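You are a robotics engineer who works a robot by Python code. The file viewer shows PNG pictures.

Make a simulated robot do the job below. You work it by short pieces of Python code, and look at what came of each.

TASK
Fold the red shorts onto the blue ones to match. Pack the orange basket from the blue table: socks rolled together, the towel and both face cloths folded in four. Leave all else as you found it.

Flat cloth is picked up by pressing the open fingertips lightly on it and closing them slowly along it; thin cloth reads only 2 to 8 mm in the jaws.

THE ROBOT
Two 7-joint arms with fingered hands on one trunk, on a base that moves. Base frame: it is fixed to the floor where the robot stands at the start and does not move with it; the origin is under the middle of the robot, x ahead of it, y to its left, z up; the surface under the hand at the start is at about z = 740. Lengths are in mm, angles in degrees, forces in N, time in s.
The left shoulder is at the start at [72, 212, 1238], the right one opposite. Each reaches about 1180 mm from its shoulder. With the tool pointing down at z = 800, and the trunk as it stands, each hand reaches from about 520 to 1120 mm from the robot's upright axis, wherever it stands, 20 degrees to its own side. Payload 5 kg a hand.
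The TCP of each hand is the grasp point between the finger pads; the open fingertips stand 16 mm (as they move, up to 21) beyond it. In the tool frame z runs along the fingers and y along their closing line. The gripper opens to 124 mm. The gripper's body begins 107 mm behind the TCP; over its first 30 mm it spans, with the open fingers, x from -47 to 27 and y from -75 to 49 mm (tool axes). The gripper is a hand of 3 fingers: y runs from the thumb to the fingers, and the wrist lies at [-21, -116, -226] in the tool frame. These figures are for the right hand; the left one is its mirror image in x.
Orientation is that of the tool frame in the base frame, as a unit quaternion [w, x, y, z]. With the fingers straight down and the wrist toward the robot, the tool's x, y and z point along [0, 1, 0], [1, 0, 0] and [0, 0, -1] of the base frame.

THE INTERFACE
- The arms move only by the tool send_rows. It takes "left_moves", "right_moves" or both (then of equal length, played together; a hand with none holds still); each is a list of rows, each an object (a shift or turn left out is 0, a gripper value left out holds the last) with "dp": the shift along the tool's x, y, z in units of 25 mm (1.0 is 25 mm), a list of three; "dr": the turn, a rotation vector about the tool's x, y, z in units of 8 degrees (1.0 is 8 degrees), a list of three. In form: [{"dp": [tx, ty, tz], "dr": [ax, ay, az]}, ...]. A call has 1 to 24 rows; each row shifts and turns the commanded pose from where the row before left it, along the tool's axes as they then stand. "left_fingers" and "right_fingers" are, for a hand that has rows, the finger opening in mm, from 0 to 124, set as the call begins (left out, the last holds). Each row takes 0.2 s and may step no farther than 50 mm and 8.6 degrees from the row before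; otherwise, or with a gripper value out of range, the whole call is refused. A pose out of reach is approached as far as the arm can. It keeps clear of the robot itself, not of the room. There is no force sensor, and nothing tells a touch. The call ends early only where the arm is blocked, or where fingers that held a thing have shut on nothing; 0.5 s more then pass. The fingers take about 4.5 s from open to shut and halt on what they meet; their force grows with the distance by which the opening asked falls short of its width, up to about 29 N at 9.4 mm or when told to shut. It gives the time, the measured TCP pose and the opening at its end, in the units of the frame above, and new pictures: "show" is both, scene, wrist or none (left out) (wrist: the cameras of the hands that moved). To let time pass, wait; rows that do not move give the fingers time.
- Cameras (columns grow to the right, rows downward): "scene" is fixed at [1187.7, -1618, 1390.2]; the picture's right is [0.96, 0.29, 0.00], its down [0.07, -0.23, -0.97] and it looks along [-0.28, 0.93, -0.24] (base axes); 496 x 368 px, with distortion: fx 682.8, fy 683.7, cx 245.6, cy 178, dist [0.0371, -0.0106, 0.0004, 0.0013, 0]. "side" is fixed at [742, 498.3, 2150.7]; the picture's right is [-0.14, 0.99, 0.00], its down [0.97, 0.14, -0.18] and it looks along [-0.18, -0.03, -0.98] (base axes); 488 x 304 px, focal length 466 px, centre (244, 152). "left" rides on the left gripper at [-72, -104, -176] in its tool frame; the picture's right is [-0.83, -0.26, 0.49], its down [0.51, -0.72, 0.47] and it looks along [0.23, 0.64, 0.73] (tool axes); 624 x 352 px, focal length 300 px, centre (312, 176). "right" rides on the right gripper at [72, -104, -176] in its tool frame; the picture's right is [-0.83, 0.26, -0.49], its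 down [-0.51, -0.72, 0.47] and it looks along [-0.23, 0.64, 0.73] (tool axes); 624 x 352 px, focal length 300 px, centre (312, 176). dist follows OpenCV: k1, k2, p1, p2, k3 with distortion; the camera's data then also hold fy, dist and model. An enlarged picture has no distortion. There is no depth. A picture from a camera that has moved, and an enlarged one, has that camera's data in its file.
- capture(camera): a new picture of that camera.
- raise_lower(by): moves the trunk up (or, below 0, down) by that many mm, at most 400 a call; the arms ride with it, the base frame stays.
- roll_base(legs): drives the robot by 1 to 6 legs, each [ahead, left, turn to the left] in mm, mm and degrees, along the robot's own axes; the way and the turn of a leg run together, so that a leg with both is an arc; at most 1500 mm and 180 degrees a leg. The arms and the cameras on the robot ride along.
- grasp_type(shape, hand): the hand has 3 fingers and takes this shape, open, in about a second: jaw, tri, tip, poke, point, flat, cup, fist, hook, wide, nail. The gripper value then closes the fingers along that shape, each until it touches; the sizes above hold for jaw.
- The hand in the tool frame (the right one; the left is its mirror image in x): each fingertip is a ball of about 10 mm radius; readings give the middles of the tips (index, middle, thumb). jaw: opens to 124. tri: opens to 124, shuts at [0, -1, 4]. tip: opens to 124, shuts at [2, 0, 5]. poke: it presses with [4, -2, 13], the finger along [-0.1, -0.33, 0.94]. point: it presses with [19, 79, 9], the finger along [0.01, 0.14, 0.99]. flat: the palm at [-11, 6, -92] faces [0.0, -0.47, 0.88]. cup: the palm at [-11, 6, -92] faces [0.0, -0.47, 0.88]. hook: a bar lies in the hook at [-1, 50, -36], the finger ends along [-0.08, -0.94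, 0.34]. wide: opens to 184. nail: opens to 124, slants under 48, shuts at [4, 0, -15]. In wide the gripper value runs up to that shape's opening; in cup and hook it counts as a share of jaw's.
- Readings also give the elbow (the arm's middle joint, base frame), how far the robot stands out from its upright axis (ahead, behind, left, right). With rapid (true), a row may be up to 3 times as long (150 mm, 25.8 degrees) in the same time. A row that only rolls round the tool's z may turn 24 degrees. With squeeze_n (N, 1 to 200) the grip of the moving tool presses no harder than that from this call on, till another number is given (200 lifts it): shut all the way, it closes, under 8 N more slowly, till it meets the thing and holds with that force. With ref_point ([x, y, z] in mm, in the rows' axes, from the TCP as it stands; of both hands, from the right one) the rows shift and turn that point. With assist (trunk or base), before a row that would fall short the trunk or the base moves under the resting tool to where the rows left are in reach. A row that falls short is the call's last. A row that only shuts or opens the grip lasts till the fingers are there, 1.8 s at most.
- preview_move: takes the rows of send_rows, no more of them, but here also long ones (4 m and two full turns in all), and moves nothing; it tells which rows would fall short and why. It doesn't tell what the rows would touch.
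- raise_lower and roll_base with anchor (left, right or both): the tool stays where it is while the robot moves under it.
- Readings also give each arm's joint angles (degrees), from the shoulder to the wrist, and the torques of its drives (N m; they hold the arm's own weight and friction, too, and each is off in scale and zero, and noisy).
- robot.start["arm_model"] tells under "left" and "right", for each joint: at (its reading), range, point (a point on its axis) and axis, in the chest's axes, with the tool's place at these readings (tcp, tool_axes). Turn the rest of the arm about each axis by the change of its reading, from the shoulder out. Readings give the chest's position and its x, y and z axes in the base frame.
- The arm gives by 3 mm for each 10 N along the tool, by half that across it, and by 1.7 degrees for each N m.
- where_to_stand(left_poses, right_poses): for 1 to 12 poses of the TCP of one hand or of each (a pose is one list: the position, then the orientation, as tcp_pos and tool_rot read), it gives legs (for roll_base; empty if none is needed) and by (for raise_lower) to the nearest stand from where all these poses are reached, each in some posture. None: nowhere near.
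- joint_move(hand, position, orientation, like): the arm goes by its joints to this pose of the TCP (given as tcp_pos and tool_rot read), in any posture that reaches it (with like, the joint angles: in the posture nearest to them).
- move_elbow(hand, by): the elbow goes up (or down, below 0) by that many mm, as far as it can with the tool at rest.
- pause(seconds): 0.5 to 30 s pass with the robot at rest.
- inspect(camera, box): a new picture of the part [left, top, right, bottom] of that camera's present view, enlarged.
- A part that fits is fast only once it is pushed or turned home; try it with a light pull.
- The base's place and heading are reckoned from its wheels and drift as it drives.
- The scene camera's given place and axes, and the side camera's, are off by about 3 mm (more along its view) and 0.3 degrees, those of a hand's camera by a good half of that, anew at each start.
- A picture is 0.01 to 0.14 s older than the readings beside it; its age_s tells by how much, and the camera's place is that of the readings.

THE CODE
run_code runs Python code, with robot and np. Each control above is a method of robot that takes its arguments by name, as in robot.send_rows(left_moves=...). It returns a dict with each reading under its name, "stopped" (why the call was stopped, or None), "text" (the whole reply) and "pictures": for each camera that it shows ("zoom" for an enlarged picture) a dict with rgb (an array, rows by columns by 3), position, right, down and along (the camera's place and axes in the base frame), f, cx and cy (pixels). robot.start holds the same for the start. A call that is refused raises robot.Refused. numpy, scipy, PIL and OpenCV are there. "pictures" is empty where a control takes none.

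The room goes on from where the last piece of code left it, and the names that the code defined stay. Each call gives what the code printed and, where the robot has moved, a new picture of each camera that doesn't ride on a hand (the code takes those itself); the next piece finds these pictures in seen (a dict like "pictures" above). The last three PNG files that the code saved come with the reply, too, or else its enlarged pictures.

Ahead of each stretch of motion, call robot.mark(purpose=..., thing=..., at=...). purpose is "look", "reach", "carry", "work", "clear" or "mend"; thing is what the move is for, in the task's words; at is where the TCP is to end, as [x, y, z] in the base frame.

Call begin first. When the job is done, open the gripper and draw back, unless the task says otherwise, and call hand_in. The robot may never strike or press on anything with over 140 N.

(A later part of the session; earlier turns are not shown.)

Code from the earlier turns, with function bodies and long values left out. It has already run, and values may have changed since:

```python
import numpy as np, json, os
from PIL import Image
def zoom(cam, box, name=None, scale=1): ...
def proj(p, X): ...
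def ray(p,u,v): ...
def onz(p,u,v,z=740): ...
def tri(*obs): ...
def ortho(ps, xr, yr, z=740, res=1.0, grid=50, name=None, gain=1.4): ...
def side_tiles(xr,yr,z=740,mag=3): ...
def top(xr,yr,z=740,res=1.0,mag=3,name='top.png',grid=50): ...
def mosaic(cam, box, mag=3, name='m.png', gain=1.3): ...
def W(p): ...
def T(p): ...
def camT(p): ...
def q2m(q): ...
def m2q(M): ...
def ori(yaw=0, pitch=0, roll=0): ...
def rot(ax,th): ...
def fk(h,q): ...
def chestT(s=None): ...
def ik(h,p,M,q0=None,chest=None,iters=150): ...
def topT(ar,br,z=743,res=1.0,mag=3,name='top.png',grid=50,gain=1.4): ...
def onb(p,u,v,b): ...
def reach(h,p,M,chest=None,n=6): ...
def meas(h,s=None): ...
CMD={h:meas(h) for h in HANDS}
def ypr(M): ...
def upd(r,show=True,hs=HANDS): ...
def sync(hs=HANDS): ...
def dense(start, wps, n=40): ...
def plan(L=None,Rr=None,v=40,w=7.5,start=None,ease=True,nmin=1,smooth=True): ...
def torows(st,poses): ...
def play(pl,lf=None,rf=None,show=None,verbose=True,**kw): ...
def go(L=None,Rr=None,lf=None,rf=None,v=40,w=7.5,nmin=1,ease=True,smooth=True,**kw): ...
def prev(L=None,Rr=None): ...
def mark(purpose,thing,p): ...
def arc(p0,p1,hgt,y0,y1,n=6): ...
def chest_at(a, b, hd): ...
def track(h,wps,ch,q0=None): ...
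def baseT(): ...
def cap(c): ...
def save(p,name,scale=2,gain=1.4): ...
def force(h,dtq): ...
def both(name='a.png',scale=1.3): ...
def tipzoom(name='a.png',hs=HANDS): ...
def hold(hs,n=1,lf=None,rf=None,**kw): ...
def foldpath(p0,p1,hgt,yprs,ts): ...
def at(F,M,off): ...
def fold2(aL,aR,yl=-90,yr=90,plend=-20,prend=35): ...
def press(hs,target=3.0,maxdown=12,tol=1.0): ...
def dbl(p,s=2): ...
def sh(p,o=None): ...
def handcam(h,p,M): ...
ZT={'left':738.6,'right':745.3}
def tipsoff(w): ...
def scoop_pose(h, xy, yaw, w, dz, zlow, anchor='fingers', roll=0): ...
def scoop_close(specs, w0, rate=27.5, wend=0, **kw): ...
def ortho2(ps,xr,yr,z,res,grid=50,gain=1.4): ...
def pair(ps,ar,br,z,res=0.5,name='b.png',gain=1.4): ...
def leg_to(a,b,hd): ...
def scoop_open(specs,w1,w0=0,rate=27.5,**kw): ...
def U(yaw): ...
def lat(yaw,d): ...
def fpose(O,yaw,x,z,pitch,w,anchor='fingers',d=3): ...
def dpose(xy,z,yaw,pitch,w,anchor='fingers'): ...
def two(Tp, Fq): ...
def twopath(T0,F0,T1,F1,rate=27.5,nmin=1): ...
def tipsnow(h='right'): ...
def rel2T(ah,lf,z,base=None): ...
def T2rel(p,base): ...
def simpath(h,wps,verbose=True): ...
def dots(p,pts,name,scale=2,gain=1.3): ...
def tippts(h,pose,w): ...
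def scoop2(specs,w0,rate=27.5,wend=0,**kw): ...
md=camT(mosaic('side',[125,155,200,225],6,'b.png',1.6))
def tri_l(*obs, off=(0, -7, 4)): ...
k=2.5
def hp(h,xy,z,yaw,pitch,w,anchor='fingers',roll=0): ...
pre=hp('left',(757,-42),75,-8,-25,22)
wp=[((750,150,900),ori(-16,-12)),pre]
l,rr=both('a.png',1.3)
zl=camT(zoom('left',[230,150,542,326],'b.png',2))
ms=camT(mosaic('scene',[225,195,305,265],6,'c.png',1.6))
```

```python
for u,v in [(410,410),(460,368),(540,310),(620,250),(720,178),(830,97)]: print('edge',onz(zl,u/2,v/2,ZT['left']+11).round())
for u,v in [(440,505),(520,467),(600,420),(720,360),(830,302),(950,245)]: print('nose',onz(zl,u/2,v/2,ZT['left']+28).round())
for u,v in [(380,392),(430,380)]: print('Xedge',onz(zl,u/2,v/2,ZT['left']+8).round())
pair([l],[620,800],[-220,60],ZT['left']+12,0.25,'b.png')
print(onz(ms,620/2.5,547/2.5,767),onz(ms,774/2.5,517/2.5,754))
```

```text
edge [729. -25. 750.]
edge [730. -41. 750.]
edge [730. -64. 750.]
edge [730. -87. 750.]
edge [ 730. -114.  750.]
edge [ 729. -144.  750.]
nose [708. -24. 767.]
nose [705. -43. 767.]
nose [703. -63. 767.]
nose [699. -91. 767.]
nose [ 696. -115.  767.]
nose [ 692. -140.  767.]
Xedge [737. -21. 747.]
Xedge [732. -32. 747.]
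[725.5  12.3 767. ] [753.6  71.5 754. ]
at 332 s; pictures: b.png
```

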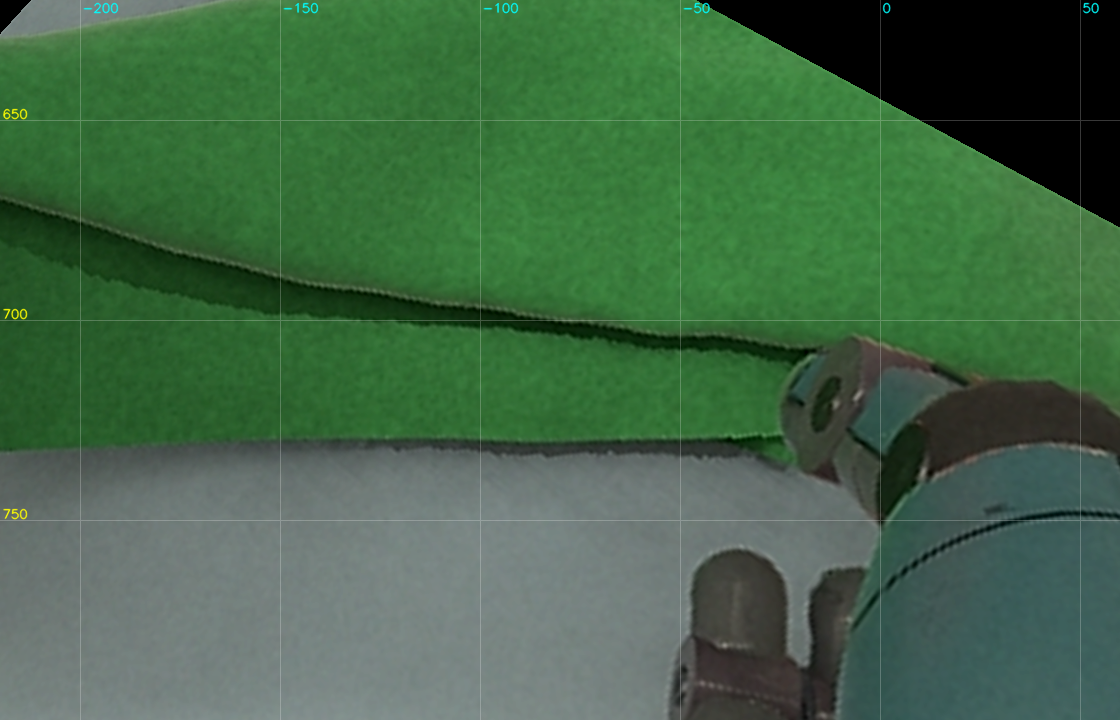

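```python
xy=np.array([721,-42.])
pre=scoop_pose('left',xy,-90,42,-3,ZT['left']+45,'thumb')
g=scoop_pose('left',xy,-90,42,-3,ZT['left']-2,'thumb')
o=simpath('left',[pre,g])
mark('reach','green towel',g[0])
r=go(L=[pre],lf=42)
zl=camT(zoom('left',[230,150,542,326]))
P=tippts('left',g,42); P[:,2]=ZT['left']+8
dots(zl,P,'b.png',2,1.6)
ms=camT(mosaic('scene',[225,195,305,265],6,'c.png',1.6)); Image.open('c.png').resize((1200,1050),Image.LANCZOS).save('c.png')
```

```text
left maxerr 0 elbow max b 381 min z 1018 end elbow [ 452.  369. 1018.] q [ 61.  12. -64.  73.  69. -61. -44.]
L p=[721.2 -73.6 798.8] ypr=[-90.1  -1.6   0.2] err=[ 0.2  0.4 -0.5] w=40.6 tips=[[-7.5, 31.4, 4.9], [16.3, 29.2, 4.9], [0.3, -32.1, 2.9]] elb=[ 462.  379. 1032.]
t 335.2 stopped: None
at 335 s; pictures: scene, side, b.png, c.png
```

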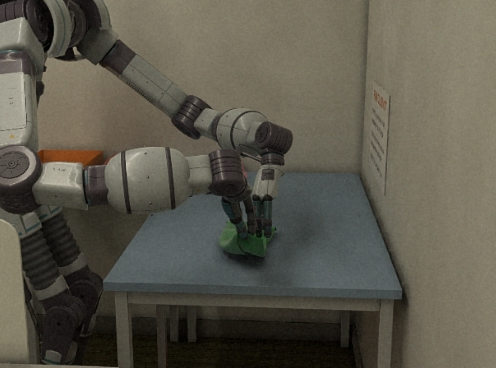

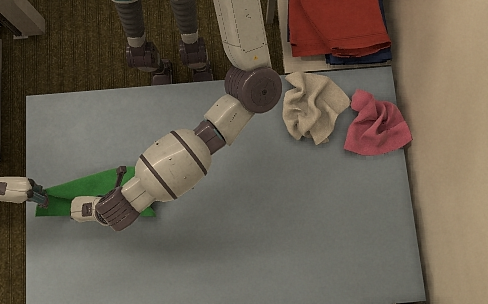

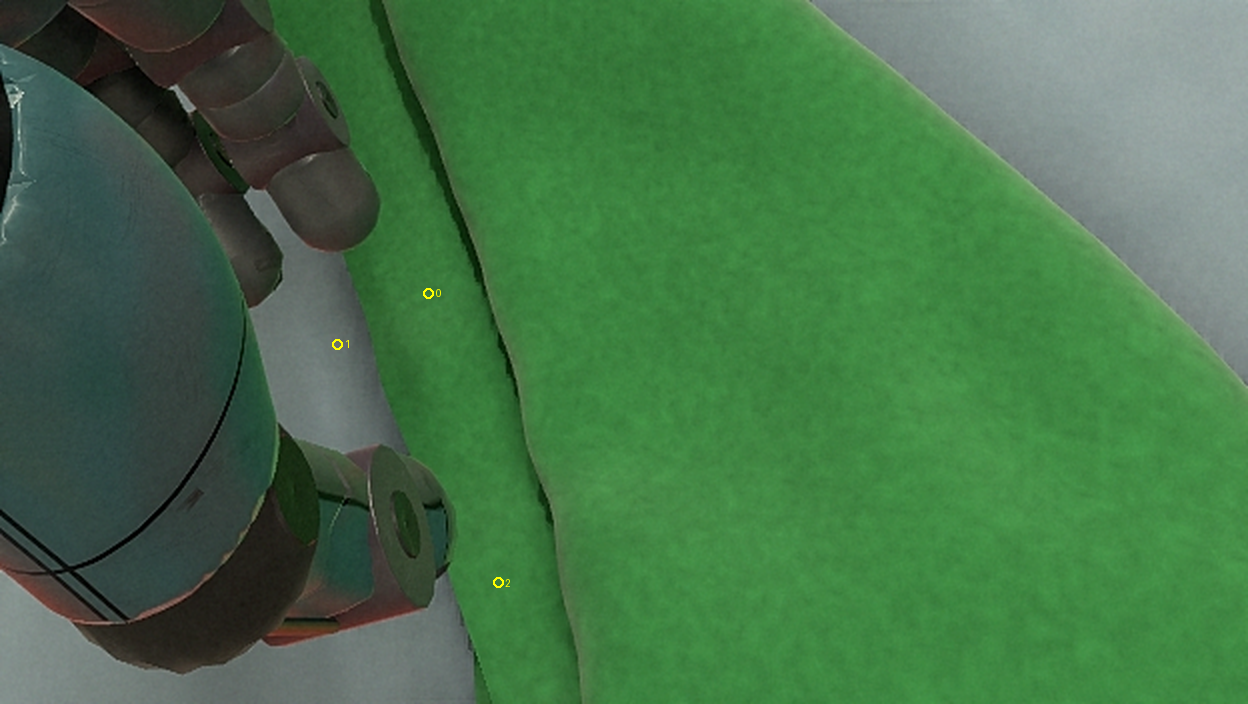

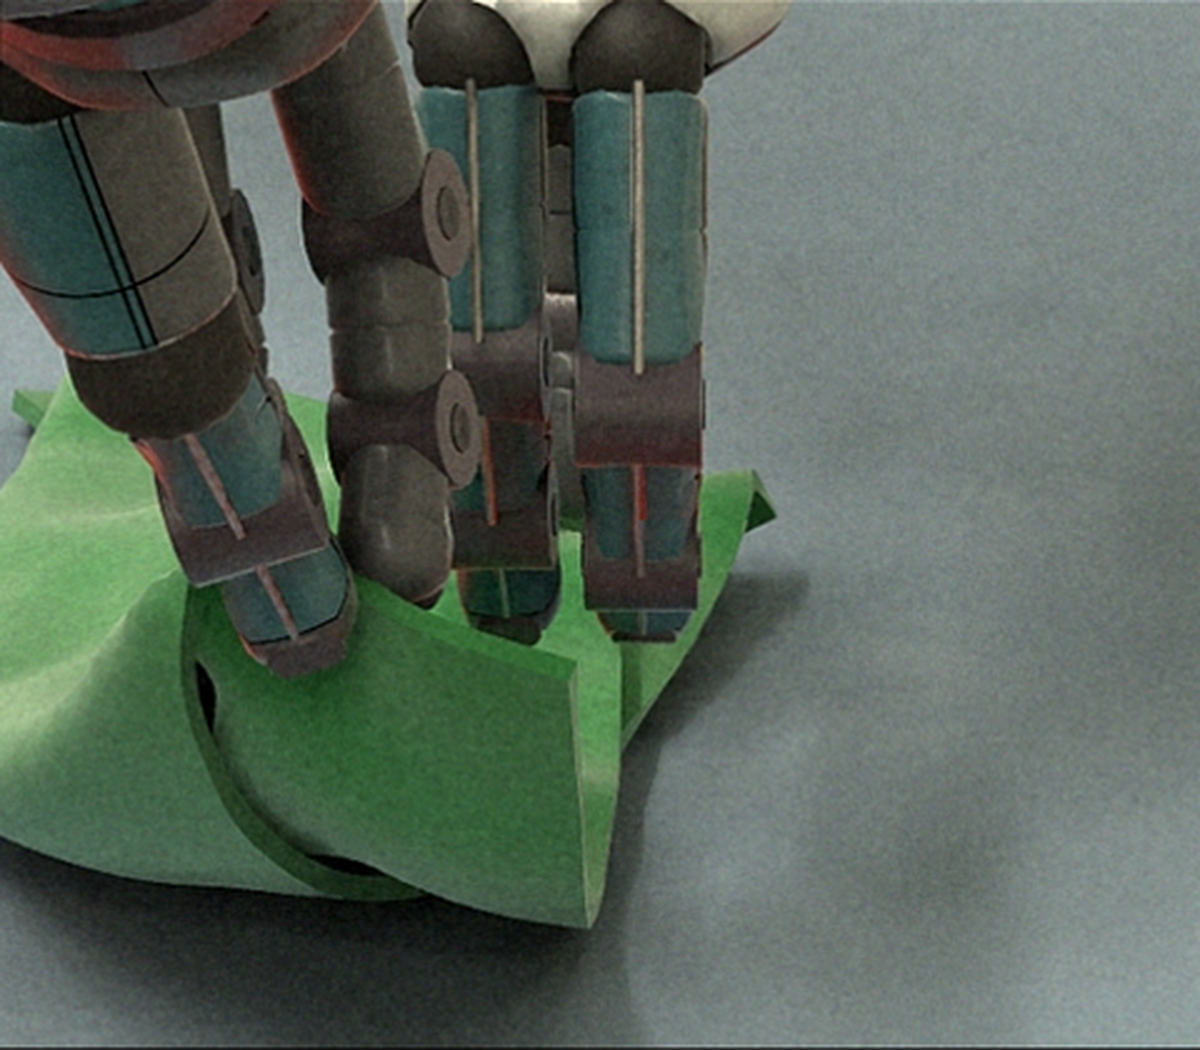

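```python
xy=np.array([719,-44.])
g=scoop_pose('left',xy,-90,41,-3,ZT['left']-1,'thumb',roll=4)
r=go(L=[g],v=25)
press(['left'],target=2.5,maxdown=6)
dzp=CMD['left'][0][2]-g[0][2]
r=scoop2({'left':dict(xy=xy,yaw=-90,dz=-3,dz1=-1.5,zlow=ZT['left']-1+dzp,zlow1=ZT['left']+dzp,anchor='thumb',roll=4)},41)
r=hold(['left'],1,lf=0)
zl=camT(zoom('left',[230,150,542,326],'b.png',2))
ms=camT(mosaic('scene',[225,195,305,265],6,'c.png',1.6)); Image.open('c.png').resize((1200,1050),Image.LANCZOS).save('c.png')
```

```text
L p=[718.8 -76.1 755.7] ypr=[-90.1  -1.3   4. ] err=[ 0.  -0.6  2.4] w=40.9 tips=[[-8.3, 29.5, 4.2], [16.3, 29.2, 4.9], [0.3, -32.1, 2.9]] elb=[ 446.  377. 1014.]
t 336.3 stopped: None
press {'left': (np.float64(755.7), np.float64(2.4))}
L p=[718.9 -55.8 756.5] ypr=[-90.1   0.    4.2] err=[ 0.1 -0.8  2.9] w=0.0 tips=[[-7.4, 24.6, 5.7], [15.6, 3.1, 6.8], [0.1, -7.2, 3.8]] elb=[ 440.  397. 1012.]
t 338.6 stopped: None
L p=[718.3 -56.1 756.1] ypr=[-90.2   0.    4.2] err=[-0.5 -1.1  2.5] w=0.0 tips=[[-7.4, 19.9, 4.6], [16.8, -2.1, 1.6], [-0.8, 0.2, 1.5]] elb=[ 438.  398. 1011.]
t 339.4 stopped: None
at 339 s; pictures: scene, side, b.png, c.png
```

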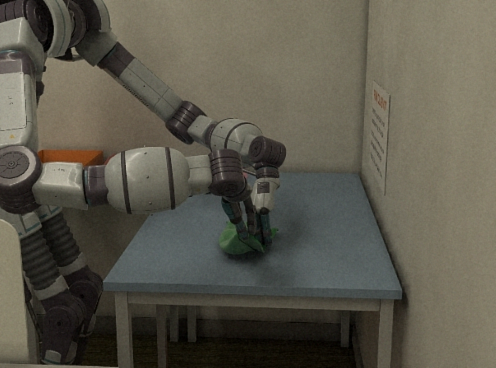

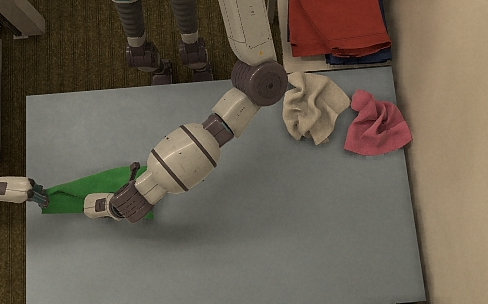

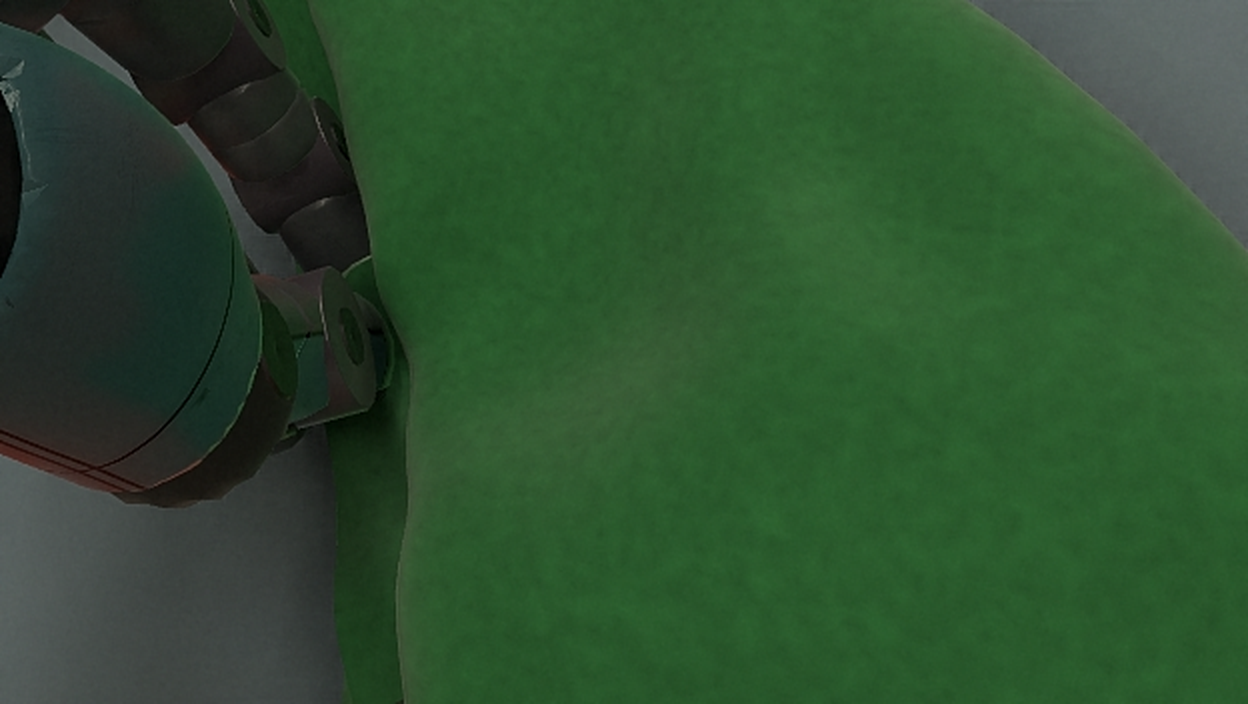

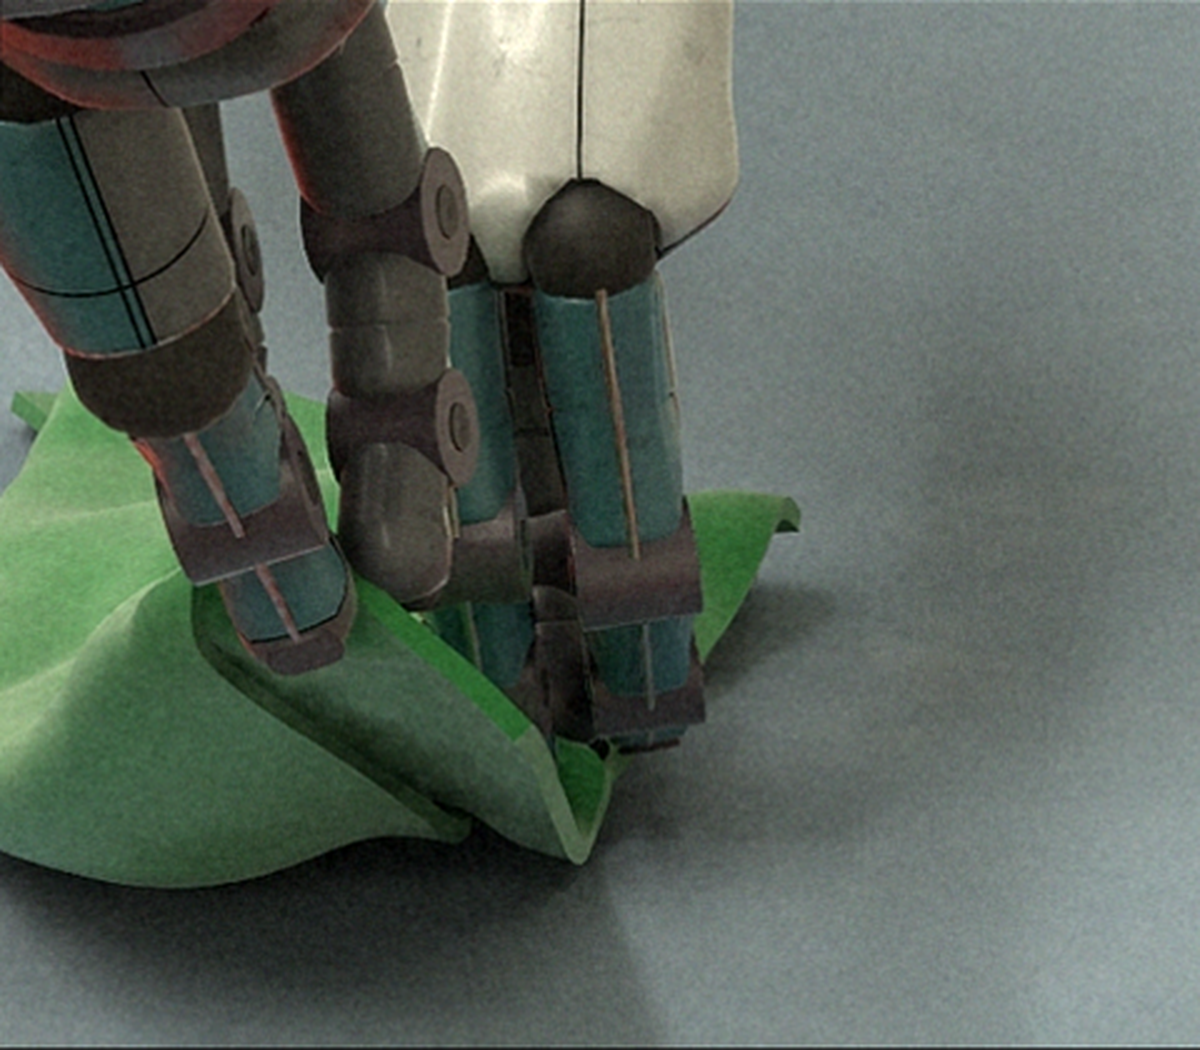

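```python
mark('work','green towel',(722,-52,860))
r=go(L=[((722,-52,860),ori(-90,5,4))],Rr=[((682,-220,866),ori(86,12,-10))],v=25)
l,rr=both('a.png',1.3)
ms=camT(mosaic('scene',[215,180,305,265],6,'c.png',1.6)); Image.open('c.png').resize((1080,1020),Image.LANCZOS).save('c.png')
```

```text
L p=[722.1 -51.1 859.3] ypr=[-90.1   4.8   3.8] err=[ 0.1  0.9 -0.7] w=0.0 tips=[[-8.7, 20.4, 4.8], [15.0, -3.3, 2.6], [-2.0, 1.1, 0.6]] elb=[ 452.  427. 1036.]
R p=[ 682.6 -219.7  865.3] ypr=[86.  12.1 -9.9] err=[ 0.6  0.3 -0.7] w=0.0 tips=[[8.2, 3.7, 4.7], [-16.5, 1.6, 5.2], [-0.7, -10.8, 3.7]] elb=[ 221. -471. 1037.]
t 341.1 stopped: None
at 341 s; pictures: scene, side, a.png, c.png
```

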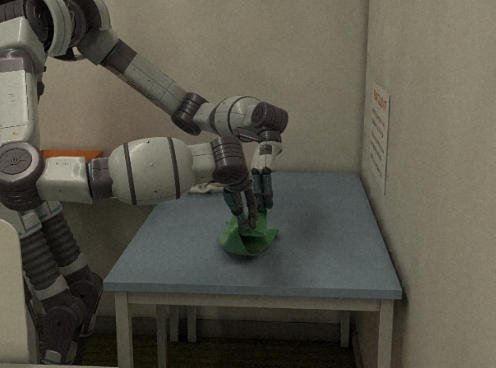

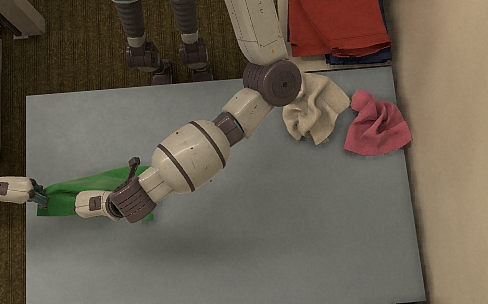

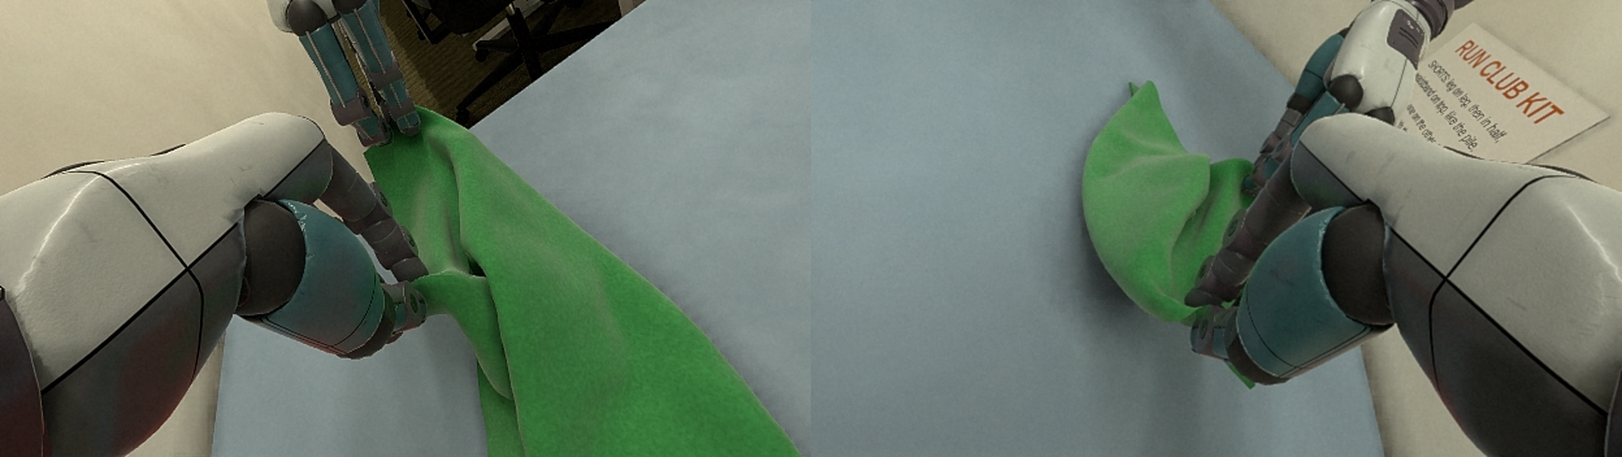

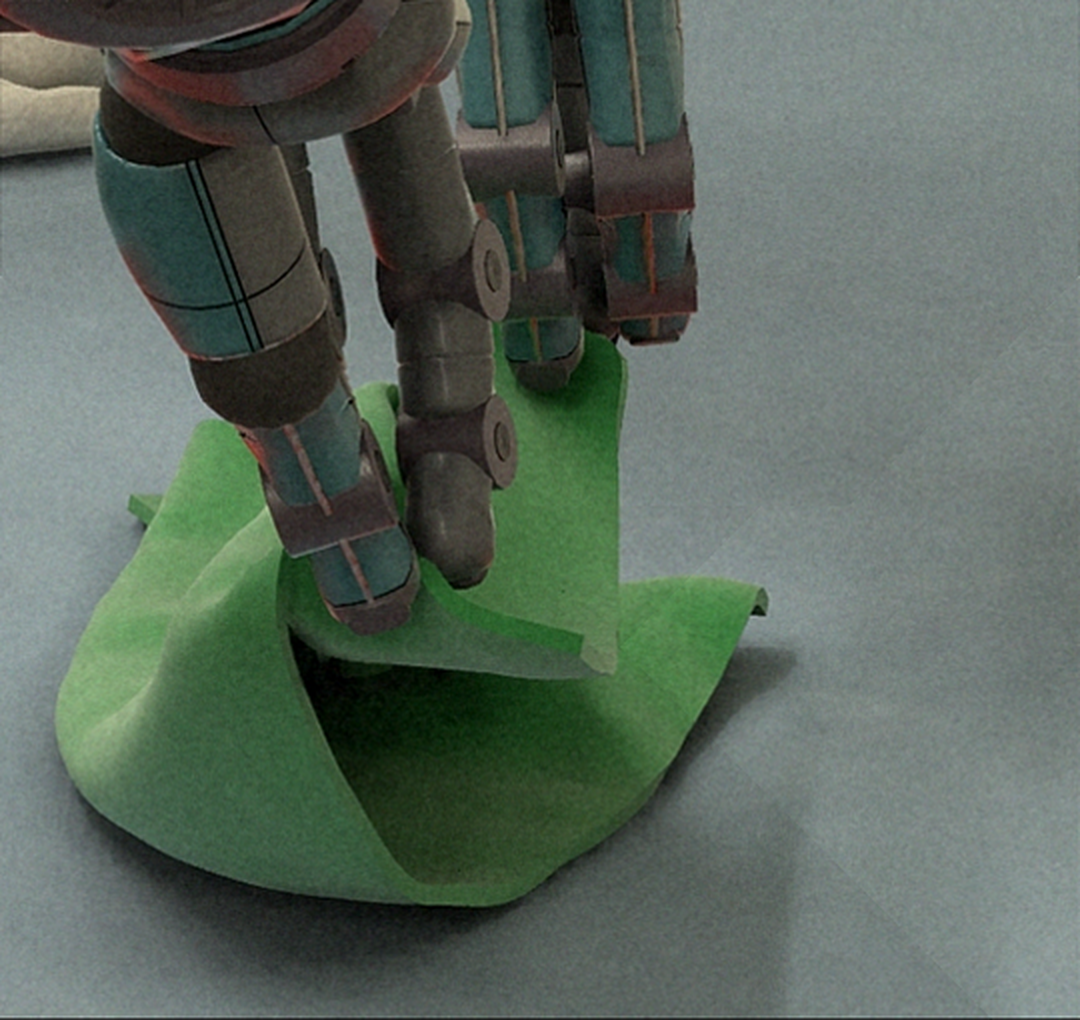

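```python
def pairpose(a,b,z,roll,pitch=5,dz=30,da=15,half=84):
    return ((a+da/2,b+half,z+dz/2),ori(-90,pitch,roll)),((a-da/2,b-half,z-dz/2),ori(88,pitch+8,-roll))
for a,roll,pitch in [(540,15,25),(560,25,25),(580,30,25),(600,35,20),(540,0,35)]:
    w1=pairpose(670,-70,1010,20,15); w2=pairpose(a,30,1175,roll,pitch)
    print(a,roll,pitch); simpath('left',[w1[0],w2[0]]); simpath('right',[w1[1],w2[1]])
    r=prev([w1[0],w2[0]],[w1[1],w2[1]])
```

```text
540 15 25
left maxerr 0 elbow max b 661 min z 1038 end elbow [ 341.  661. 1127.] q [ 58.  51. -34. 137.  88. -57. -23.]
right maxerr 0 elbow max b -473 min z 1038 end elbow [ 181. -504. 1064.] q [ 26.  53.  -2. 135. 106. -59. -46.]
every row is in reach
left fingertips at the last pose, as now bent (base frame): [[506.0, 212.0, 1191.0], [522.0, 241.0, 1190.0], [508.0, 233.0, 1189.0]]
right fingertips at the last pose, as now bent (base frame): [[524.0, 73.0, 1156.0], [548.0, 72.0, 1160.0], [535.0, 60.0, 1150.0]]
560 25 25
left maxerr 0 elbow max b 665 min z 1038 end elbow [ 333.  665. 1123.] q [ 57.  52. -34. 139.  77. -53. -22.]
right maxerr 0 elbow max b -473 min z 1038 end elbow [ 166. -499. 1053.] q [ 23.  52.   0. 137.  98. -54. -48.]
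every row is in reach
left fingertips at the last pose, as now bent (base frame): [[527.0, 216.0, 1190.0], [541.0, 247.0, 1192.0], [527.0, 237.0, 1189.0]]
right fingertips at the last pose, as now bent (base frame): [[544.0, 78.0, 1155.0], [568.0, 75.0, 1162.0], [555.0, 65.0, 1150.0]]
580 30 25
left maxerr 0 elbow max b 662 min z 1038 end elbow [ 333.  662. 1119.] q [ 56.  51. -35. 139.  71. -51. -22.]
right maxerr 0 elbow max b -473 min z 1038 end elbow [ 168. -492. 1045.] q [ 23.  51.  -1. 137.  93. -51. -49.]
every row is in reach
left fingertips at the last pose, as now bent (base frame): [[547.0, 221.0, 1190.0], [559.0, 252.0, 1193.0], [547.0, 242.0, 1189.0]]
right fingertips at the last pose, as now bent (base frame): [[565.0, 83.0, 1154.0], [587.0, 79.0, 1164.0], [575.0, 69.0, 1151.0]]
600 35 20
left maxerr 0 elbow max b 651 min z 1037 end elbow [ 352.  651. 1122.] q [ 59.  49. -37. 139.  65. -55. -22.]
right maxerr 0 elbow max b -474 min z 1038 end elbow [ 187. -492. 1050.] q [ 27.  51.  -4. 138.  85. -52. -47.]
every row is in reach
left fingertips at the last pose, as now bent (base frame): [[567.0, 226.0, 1187.0], [578.0, 256.0, 1195.0], [567.0, 247.0, 1188.0]]
right fingertips at the last pose, as now bent (base frame): [[585.0, 87.0, 1153.0], [607.0, 83.0, 1165.0], [595.0, 73.0, 1152.0]]
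540 0 35
left maxerr 0 elbow max b 649 min z 1038 end elbow [ 333.  649. 1098.] q [ 54.  49. -31. 128. 109. -57. -33.]
right maxerr 0 elbow max b -473 min z 1036 end elbow [ 201. -477. 1036.] q [ 29.  48.  -4. 125. 122. -67. -50.]
every row is in reach
left fingertips at the last pose, as now bent (base frame): [[504.0, 214.0, 1197.0], [522.0, 239.0, 1186.0], [507.0, 233.0, 1189.0]]
right fingertips at the last pose, as now bent (base frame): [[522.0, 72.0, 1158.0], [547.0, 75.0, 1157.0], [533.0, 62.0, 1149.0]]
at 341 s; pictures: scene, side
```

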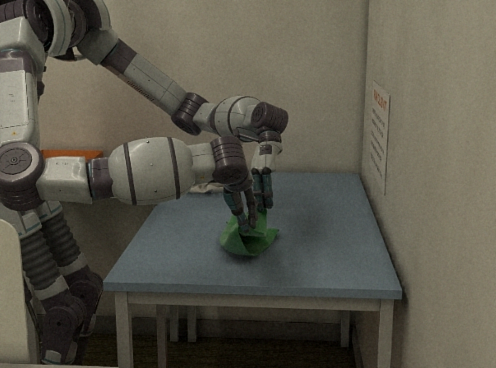

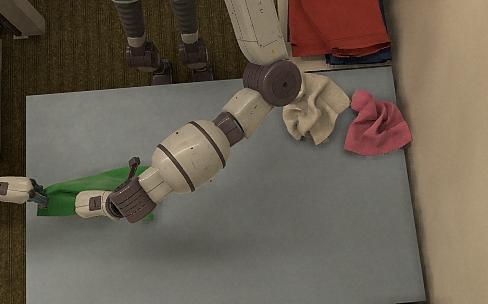

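```python
w1=pairpose(670,-80,1010,16,14,dz=15,da=30,half=86); w2=pairpose(550,30,1175,22,22,dz=30,da=20,half=87)
mark('work','green towel',w2[0][0])
r=go(L=[w1[0],w2[0]],Rr=[w1[1],w2[1]],v=36)
l,rr=both('a.png',1.3)
ms=camT(mosaic('scene',[150,50,290,260],4,'c.png',1.5))
md=camT(mosaic('side',[40,80,220,220],4,'b.png',1.5))
```

```text
L p=[ 559.6  116.7 1189.6] ypr=[-90.   22.1  22. ] err=[-0.4 -0.3 -0.4] w=0.0 tips=[[-8.7, 20.4, 4.8], [15.0, -3.3, 2.6], [-2.0, 1.1, 0.6]] elb=[ 345.  662. 1130.]
R p=[ 540.2  -57.9 1158.4] ypr=[ 87.9  30.  -21.7] err=[ 0.2 -0.9 -1.6] w=0.0 tips=[[8.2, 3.7, 4.7], [-17.6, 3.1, 5.0], [-0.7, -10.8, 3.7]] elb=[ 172. -513. 1074.]
t 344.3 stopped: None
at 351 s; pictures: scene, side, a.png, c.png, b.png
```

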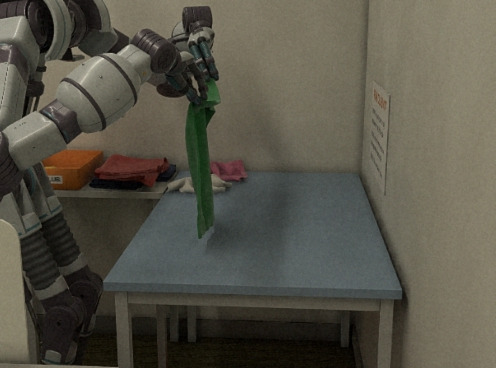

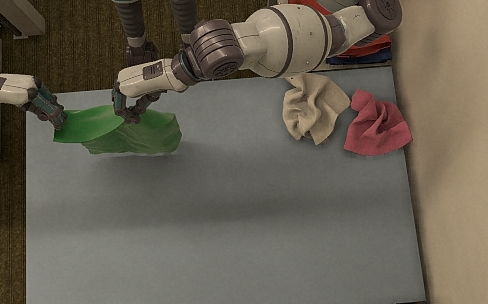

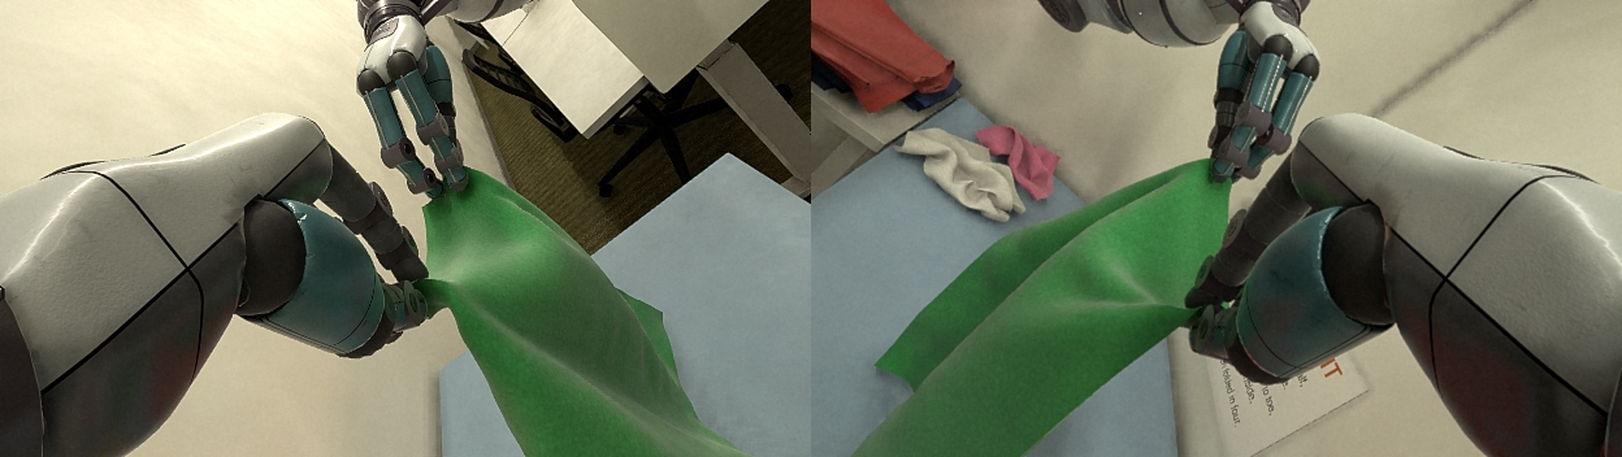

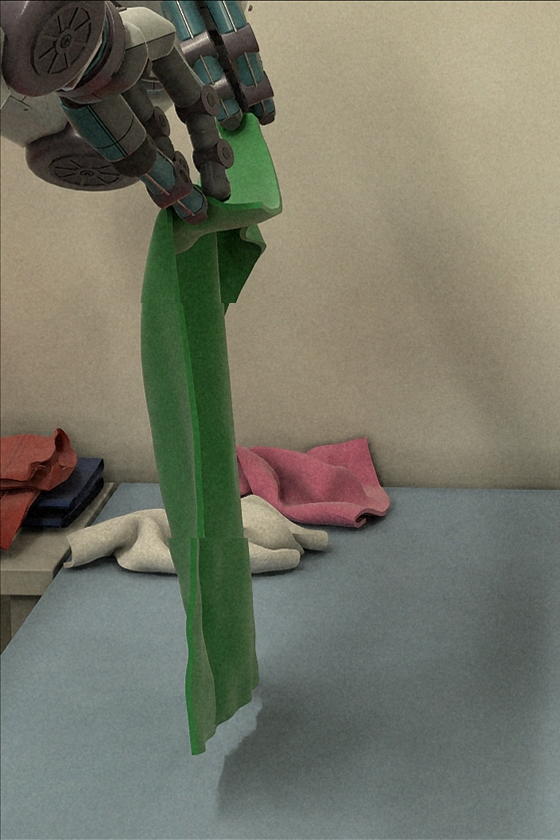

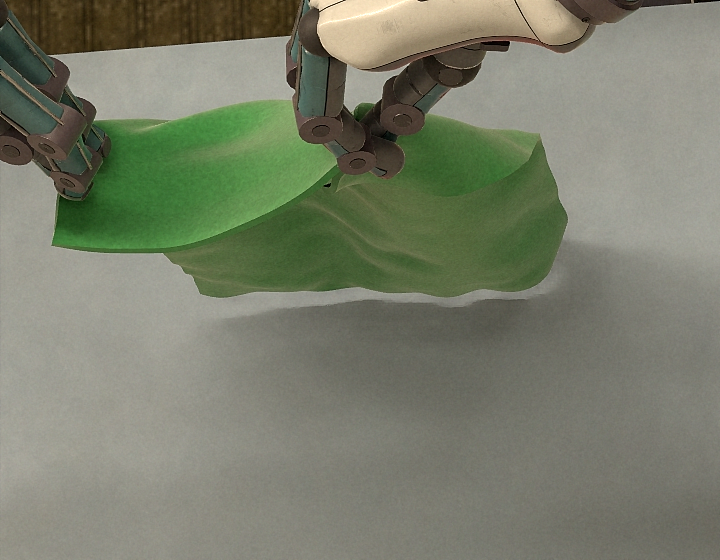

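```python
def pp2(a,b,z,roll,pitch,sk,half=88):
    # sk: angle of the sheet at the pinches over the horizontal (90 hanging, 0 lying)
    return pairpose(a,b,z,roll,pitch,dz=36*np.sin(np.radians(sk)),da=38*np.cos(np.radians(sk))+8,half=half)
W1=[pp2(490,70,1160,8,30,75)]
W2=[pp2(530,70,1125,12,26,70),pp2(680,66,985,20,18,65),pp2(810,55,860,22,12,55),pp2(885,35,790,16,8,25),pp2(905,15,768,8,4,3)]
for h,i in (('left',0),('right',1)):
    o=simpath(h,[w[i] for w in W1+W2]); print(max(x[3][3] for x in o).round())
r=prev([w[0] for w in W1],[w[1] for w in W1])
r=prev([w[0] for w in (W1+W2)[::2]]+[W2[-1][0]],[w[1] for w in (W1+W2)[::2]]+[W2[-1][1]])
print(W2[-1][0][0],W2[-1][1][0])
```

```text
left maxerr 0 elbow max b 711 min z 1038 end elbow [ 505.  363. 1085.] q [ 71.  11. -52.  39.  86. -63. -85.]
141.0
right maxerr 0 elbow max b -283 min z 978 end elbow [ 432. -283. 1035.] q [ 60.  22. -35.  51.  87. -71. -91.]
141.0
every row is in reach
left fingertips at the last pose, as now bent (base frame): [[447.0, 244.0, 1181.0], [465.0, 272.0, 1175.0], [450.0, 264.0, 1176.0]]
right fingertips at the last pose, as now bent (base frame): [[465.0, 96.0, 1140.0], [490.0, 98.0, 1142.0], [476.0, 85.0, 1132.0]]
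every row is in reach
left fingertips at the last pose, as now bent (base frame): [[878.0, 288.0, 763.0], [895.0, 316.0, 768.0], [880.0, 309.0, 767.0]]
right fingertips at the last pose, as now bent (base frame): [[868.0, 131.0, 761.0], [892.0, 135.0, 764.0], [879.0, 118.0, 760.0]]
(np.float64(927.9739611603369), 103, np.float64(768.942047212373)) (np.float64(882.0260388396631), -73, np.float64(767.057952787627))
at 351 s; pictures: scene, side
```

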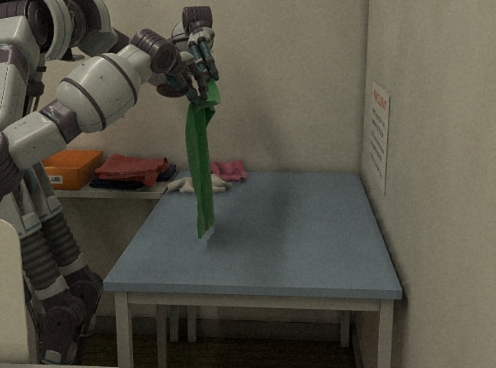

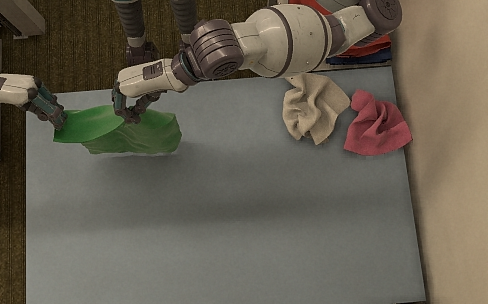

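```python
W2[-1]=((W2[-1][0][0]+np.array([0,0,-7.]) if isinstance(W2[-1][0][0],np.ndarray) else np.array(W2[-1][0][0])+[0,0,-7.],W2[-1][0][1]),W2[-1][1])
mark('work','green towel',W2[-1][0][0])
r=go(L=[w[0] for w in W1],Rr=[w[1] for w in W1],v=14,nmin=7,verbose=False)
r=go(L=[w[0] for w in W2],Rr=[w[1] for w in W2],v=34)
ps,raw=topT([420,1020],[-200,330],z=748,res=0.55,mag=4,name='b.png')
ms=camT(mosaic('scene',[170,170,370,270],6,'c.png',1.5))
l,rr=both('a.png',1.3)
```

```text
L p=[927.  103.9 761.2] ypr=[-90.    3.9   8.1] err=[-0.9  0.9 -0.7] w=0.0 tips=[[-8.7, 20.4, 4.8], [15.0, -4.1, 2.8], [-2.0, 1.1, 0.6]] elb=[ 503.  355. 1083.]
R p=[881.6 -72.5 766. ] ypr=[88.  12.2 -8.4] err=[-0.4  0.5 -1.1] w=0.0 tips=[[8.2, 3.7, 4.7], [-16.7, 2.5, 5.2], [-0.7, -10.8, 3.7]] elb=[ 430. -280. 1034.]
t 357.5 stopped: None
at 358 s; pictures: scene, side, b.png, c.png, a.png
```

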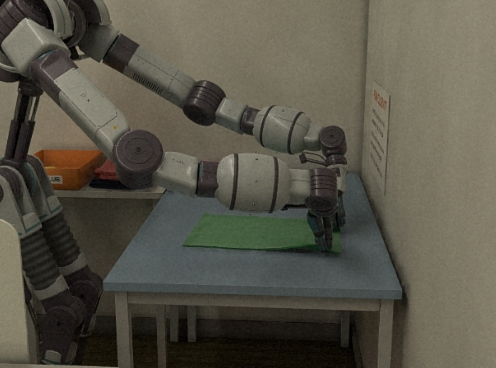

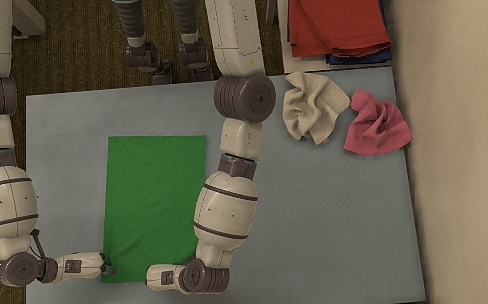

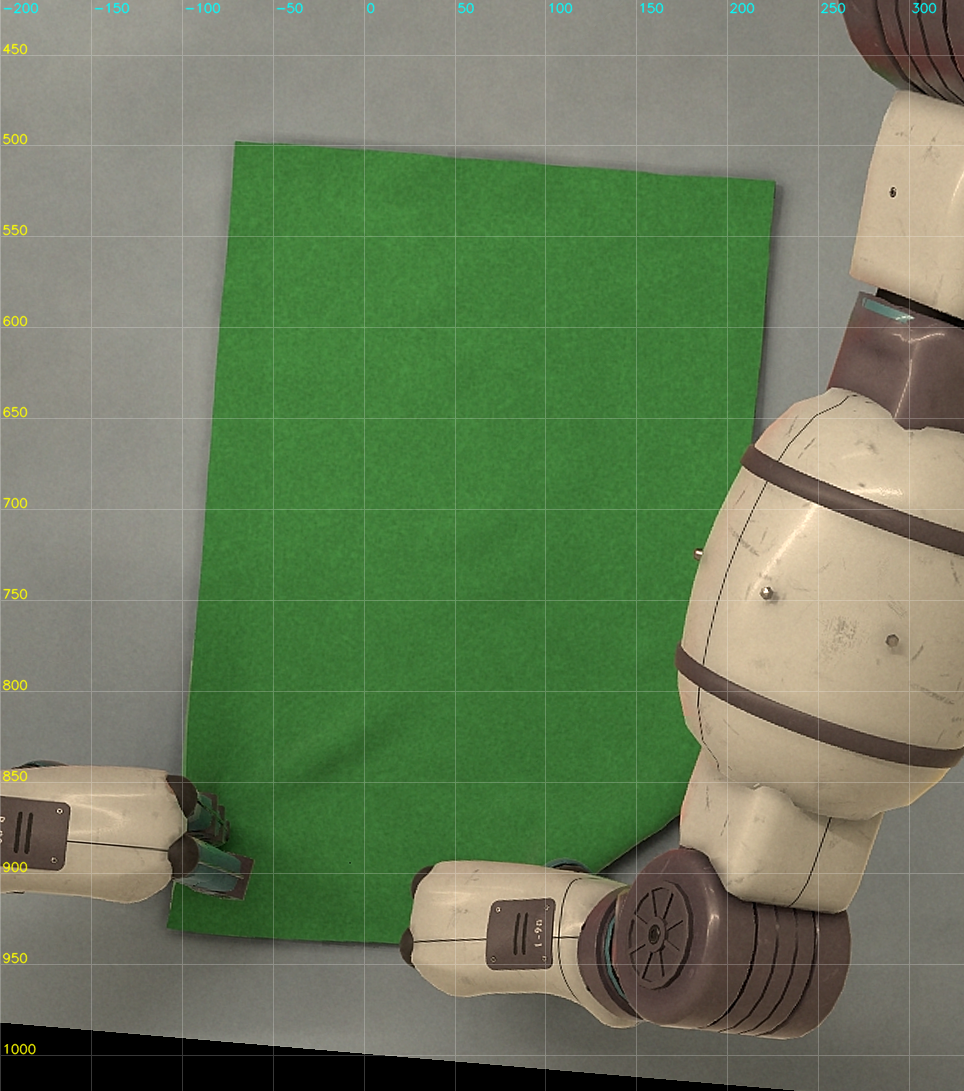

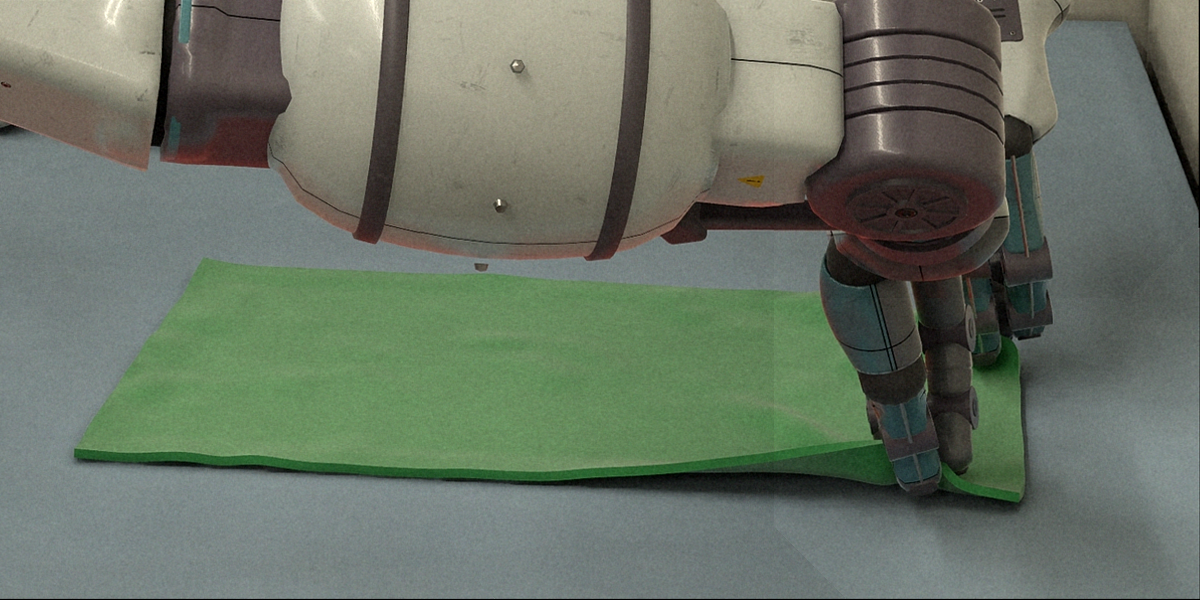

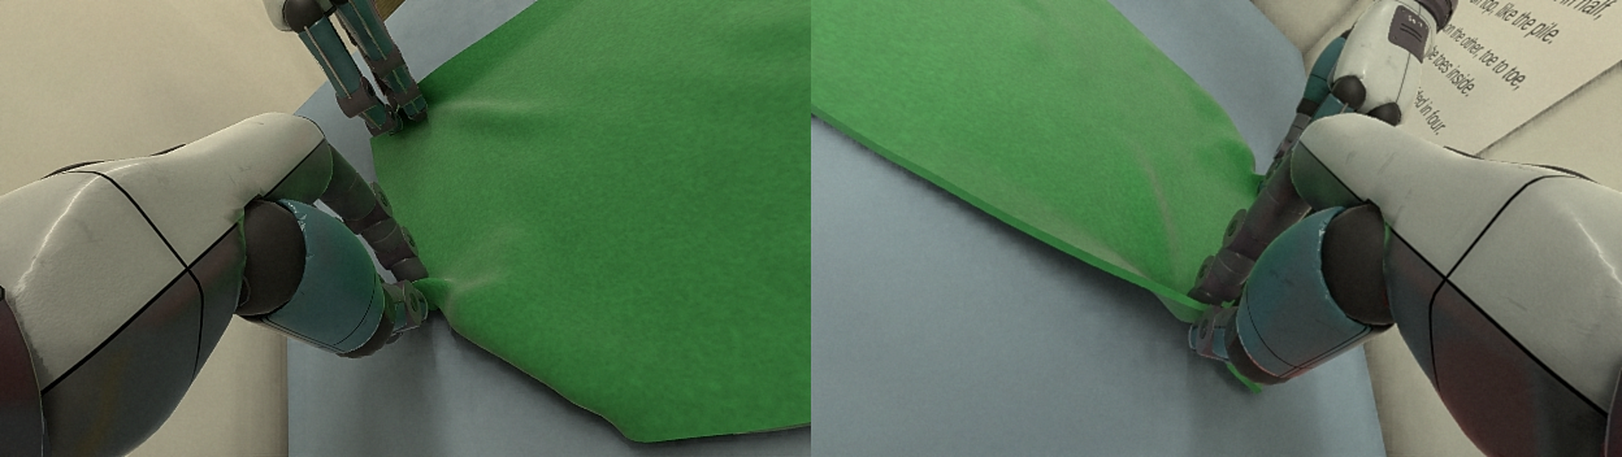

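```python
L1=((912,118,868),ori(-90,-28,32)); R1=((868,-52,862),ori(88,18,-22))
o=simpath('left',[L1]); r=prev([L1],[R1])
mark('mend','green towel',L1[0])
r=go(L=[L1],Rr=[R1],v=25)
l,rr=both('a.png',1.3)
ms=camT(mosaic('scene',[270,170,370,270],6,'c.png',1.5))
ps,raw=topT([720,1020],[-150,300],z=800,res=0.5,mag=4,name='b.png')
```

```text
left maxerr 0 elbow max b 441 min z 1081 end elbow [ 501.  441. 1113.] q [ 74.  21. -69.  76.  48. -65. -55.]
every row is in reach
left fingertips at the last pose, as now bent (base frame): [[860.0, 307.0, 850.0], [875.0, 325.0, 875.0], [862.0, 321.0, 866.0]]
right fingertips at the last pose, as now bent (base frame): [[851.0, 150.0, 855.0], [875.0, 149.0, 863.0], [862.0, 136.0, 854.0]]
L p=[912.3 118.1 867.4] ypr=[-89.9 -28.1  31.9] err=[ 0.3  0.1 -0.6] w=0.0 tips=[[-10.0, 18.6, 5.1], [15.0, -4.1, 2.8], [-2.0, 1.1, 0.6]] elb=[ 502.  441. 1115.]
R p=[868.1 -52.  861.3] ypr=[ 88.1  18.  -22.1] err=[ 0.1 -0.  -0.7] w=0.0 tips=[[8.2, 3.7, 4.7], [-16.9, 2.5, 4.9], [-0.7, -10.8, 3.7]] elb=[ 368. -332. 1006.]
t 359.7 stopped: None
at 360 s; pictures: scene, side, a.png, c.png, b.png
```

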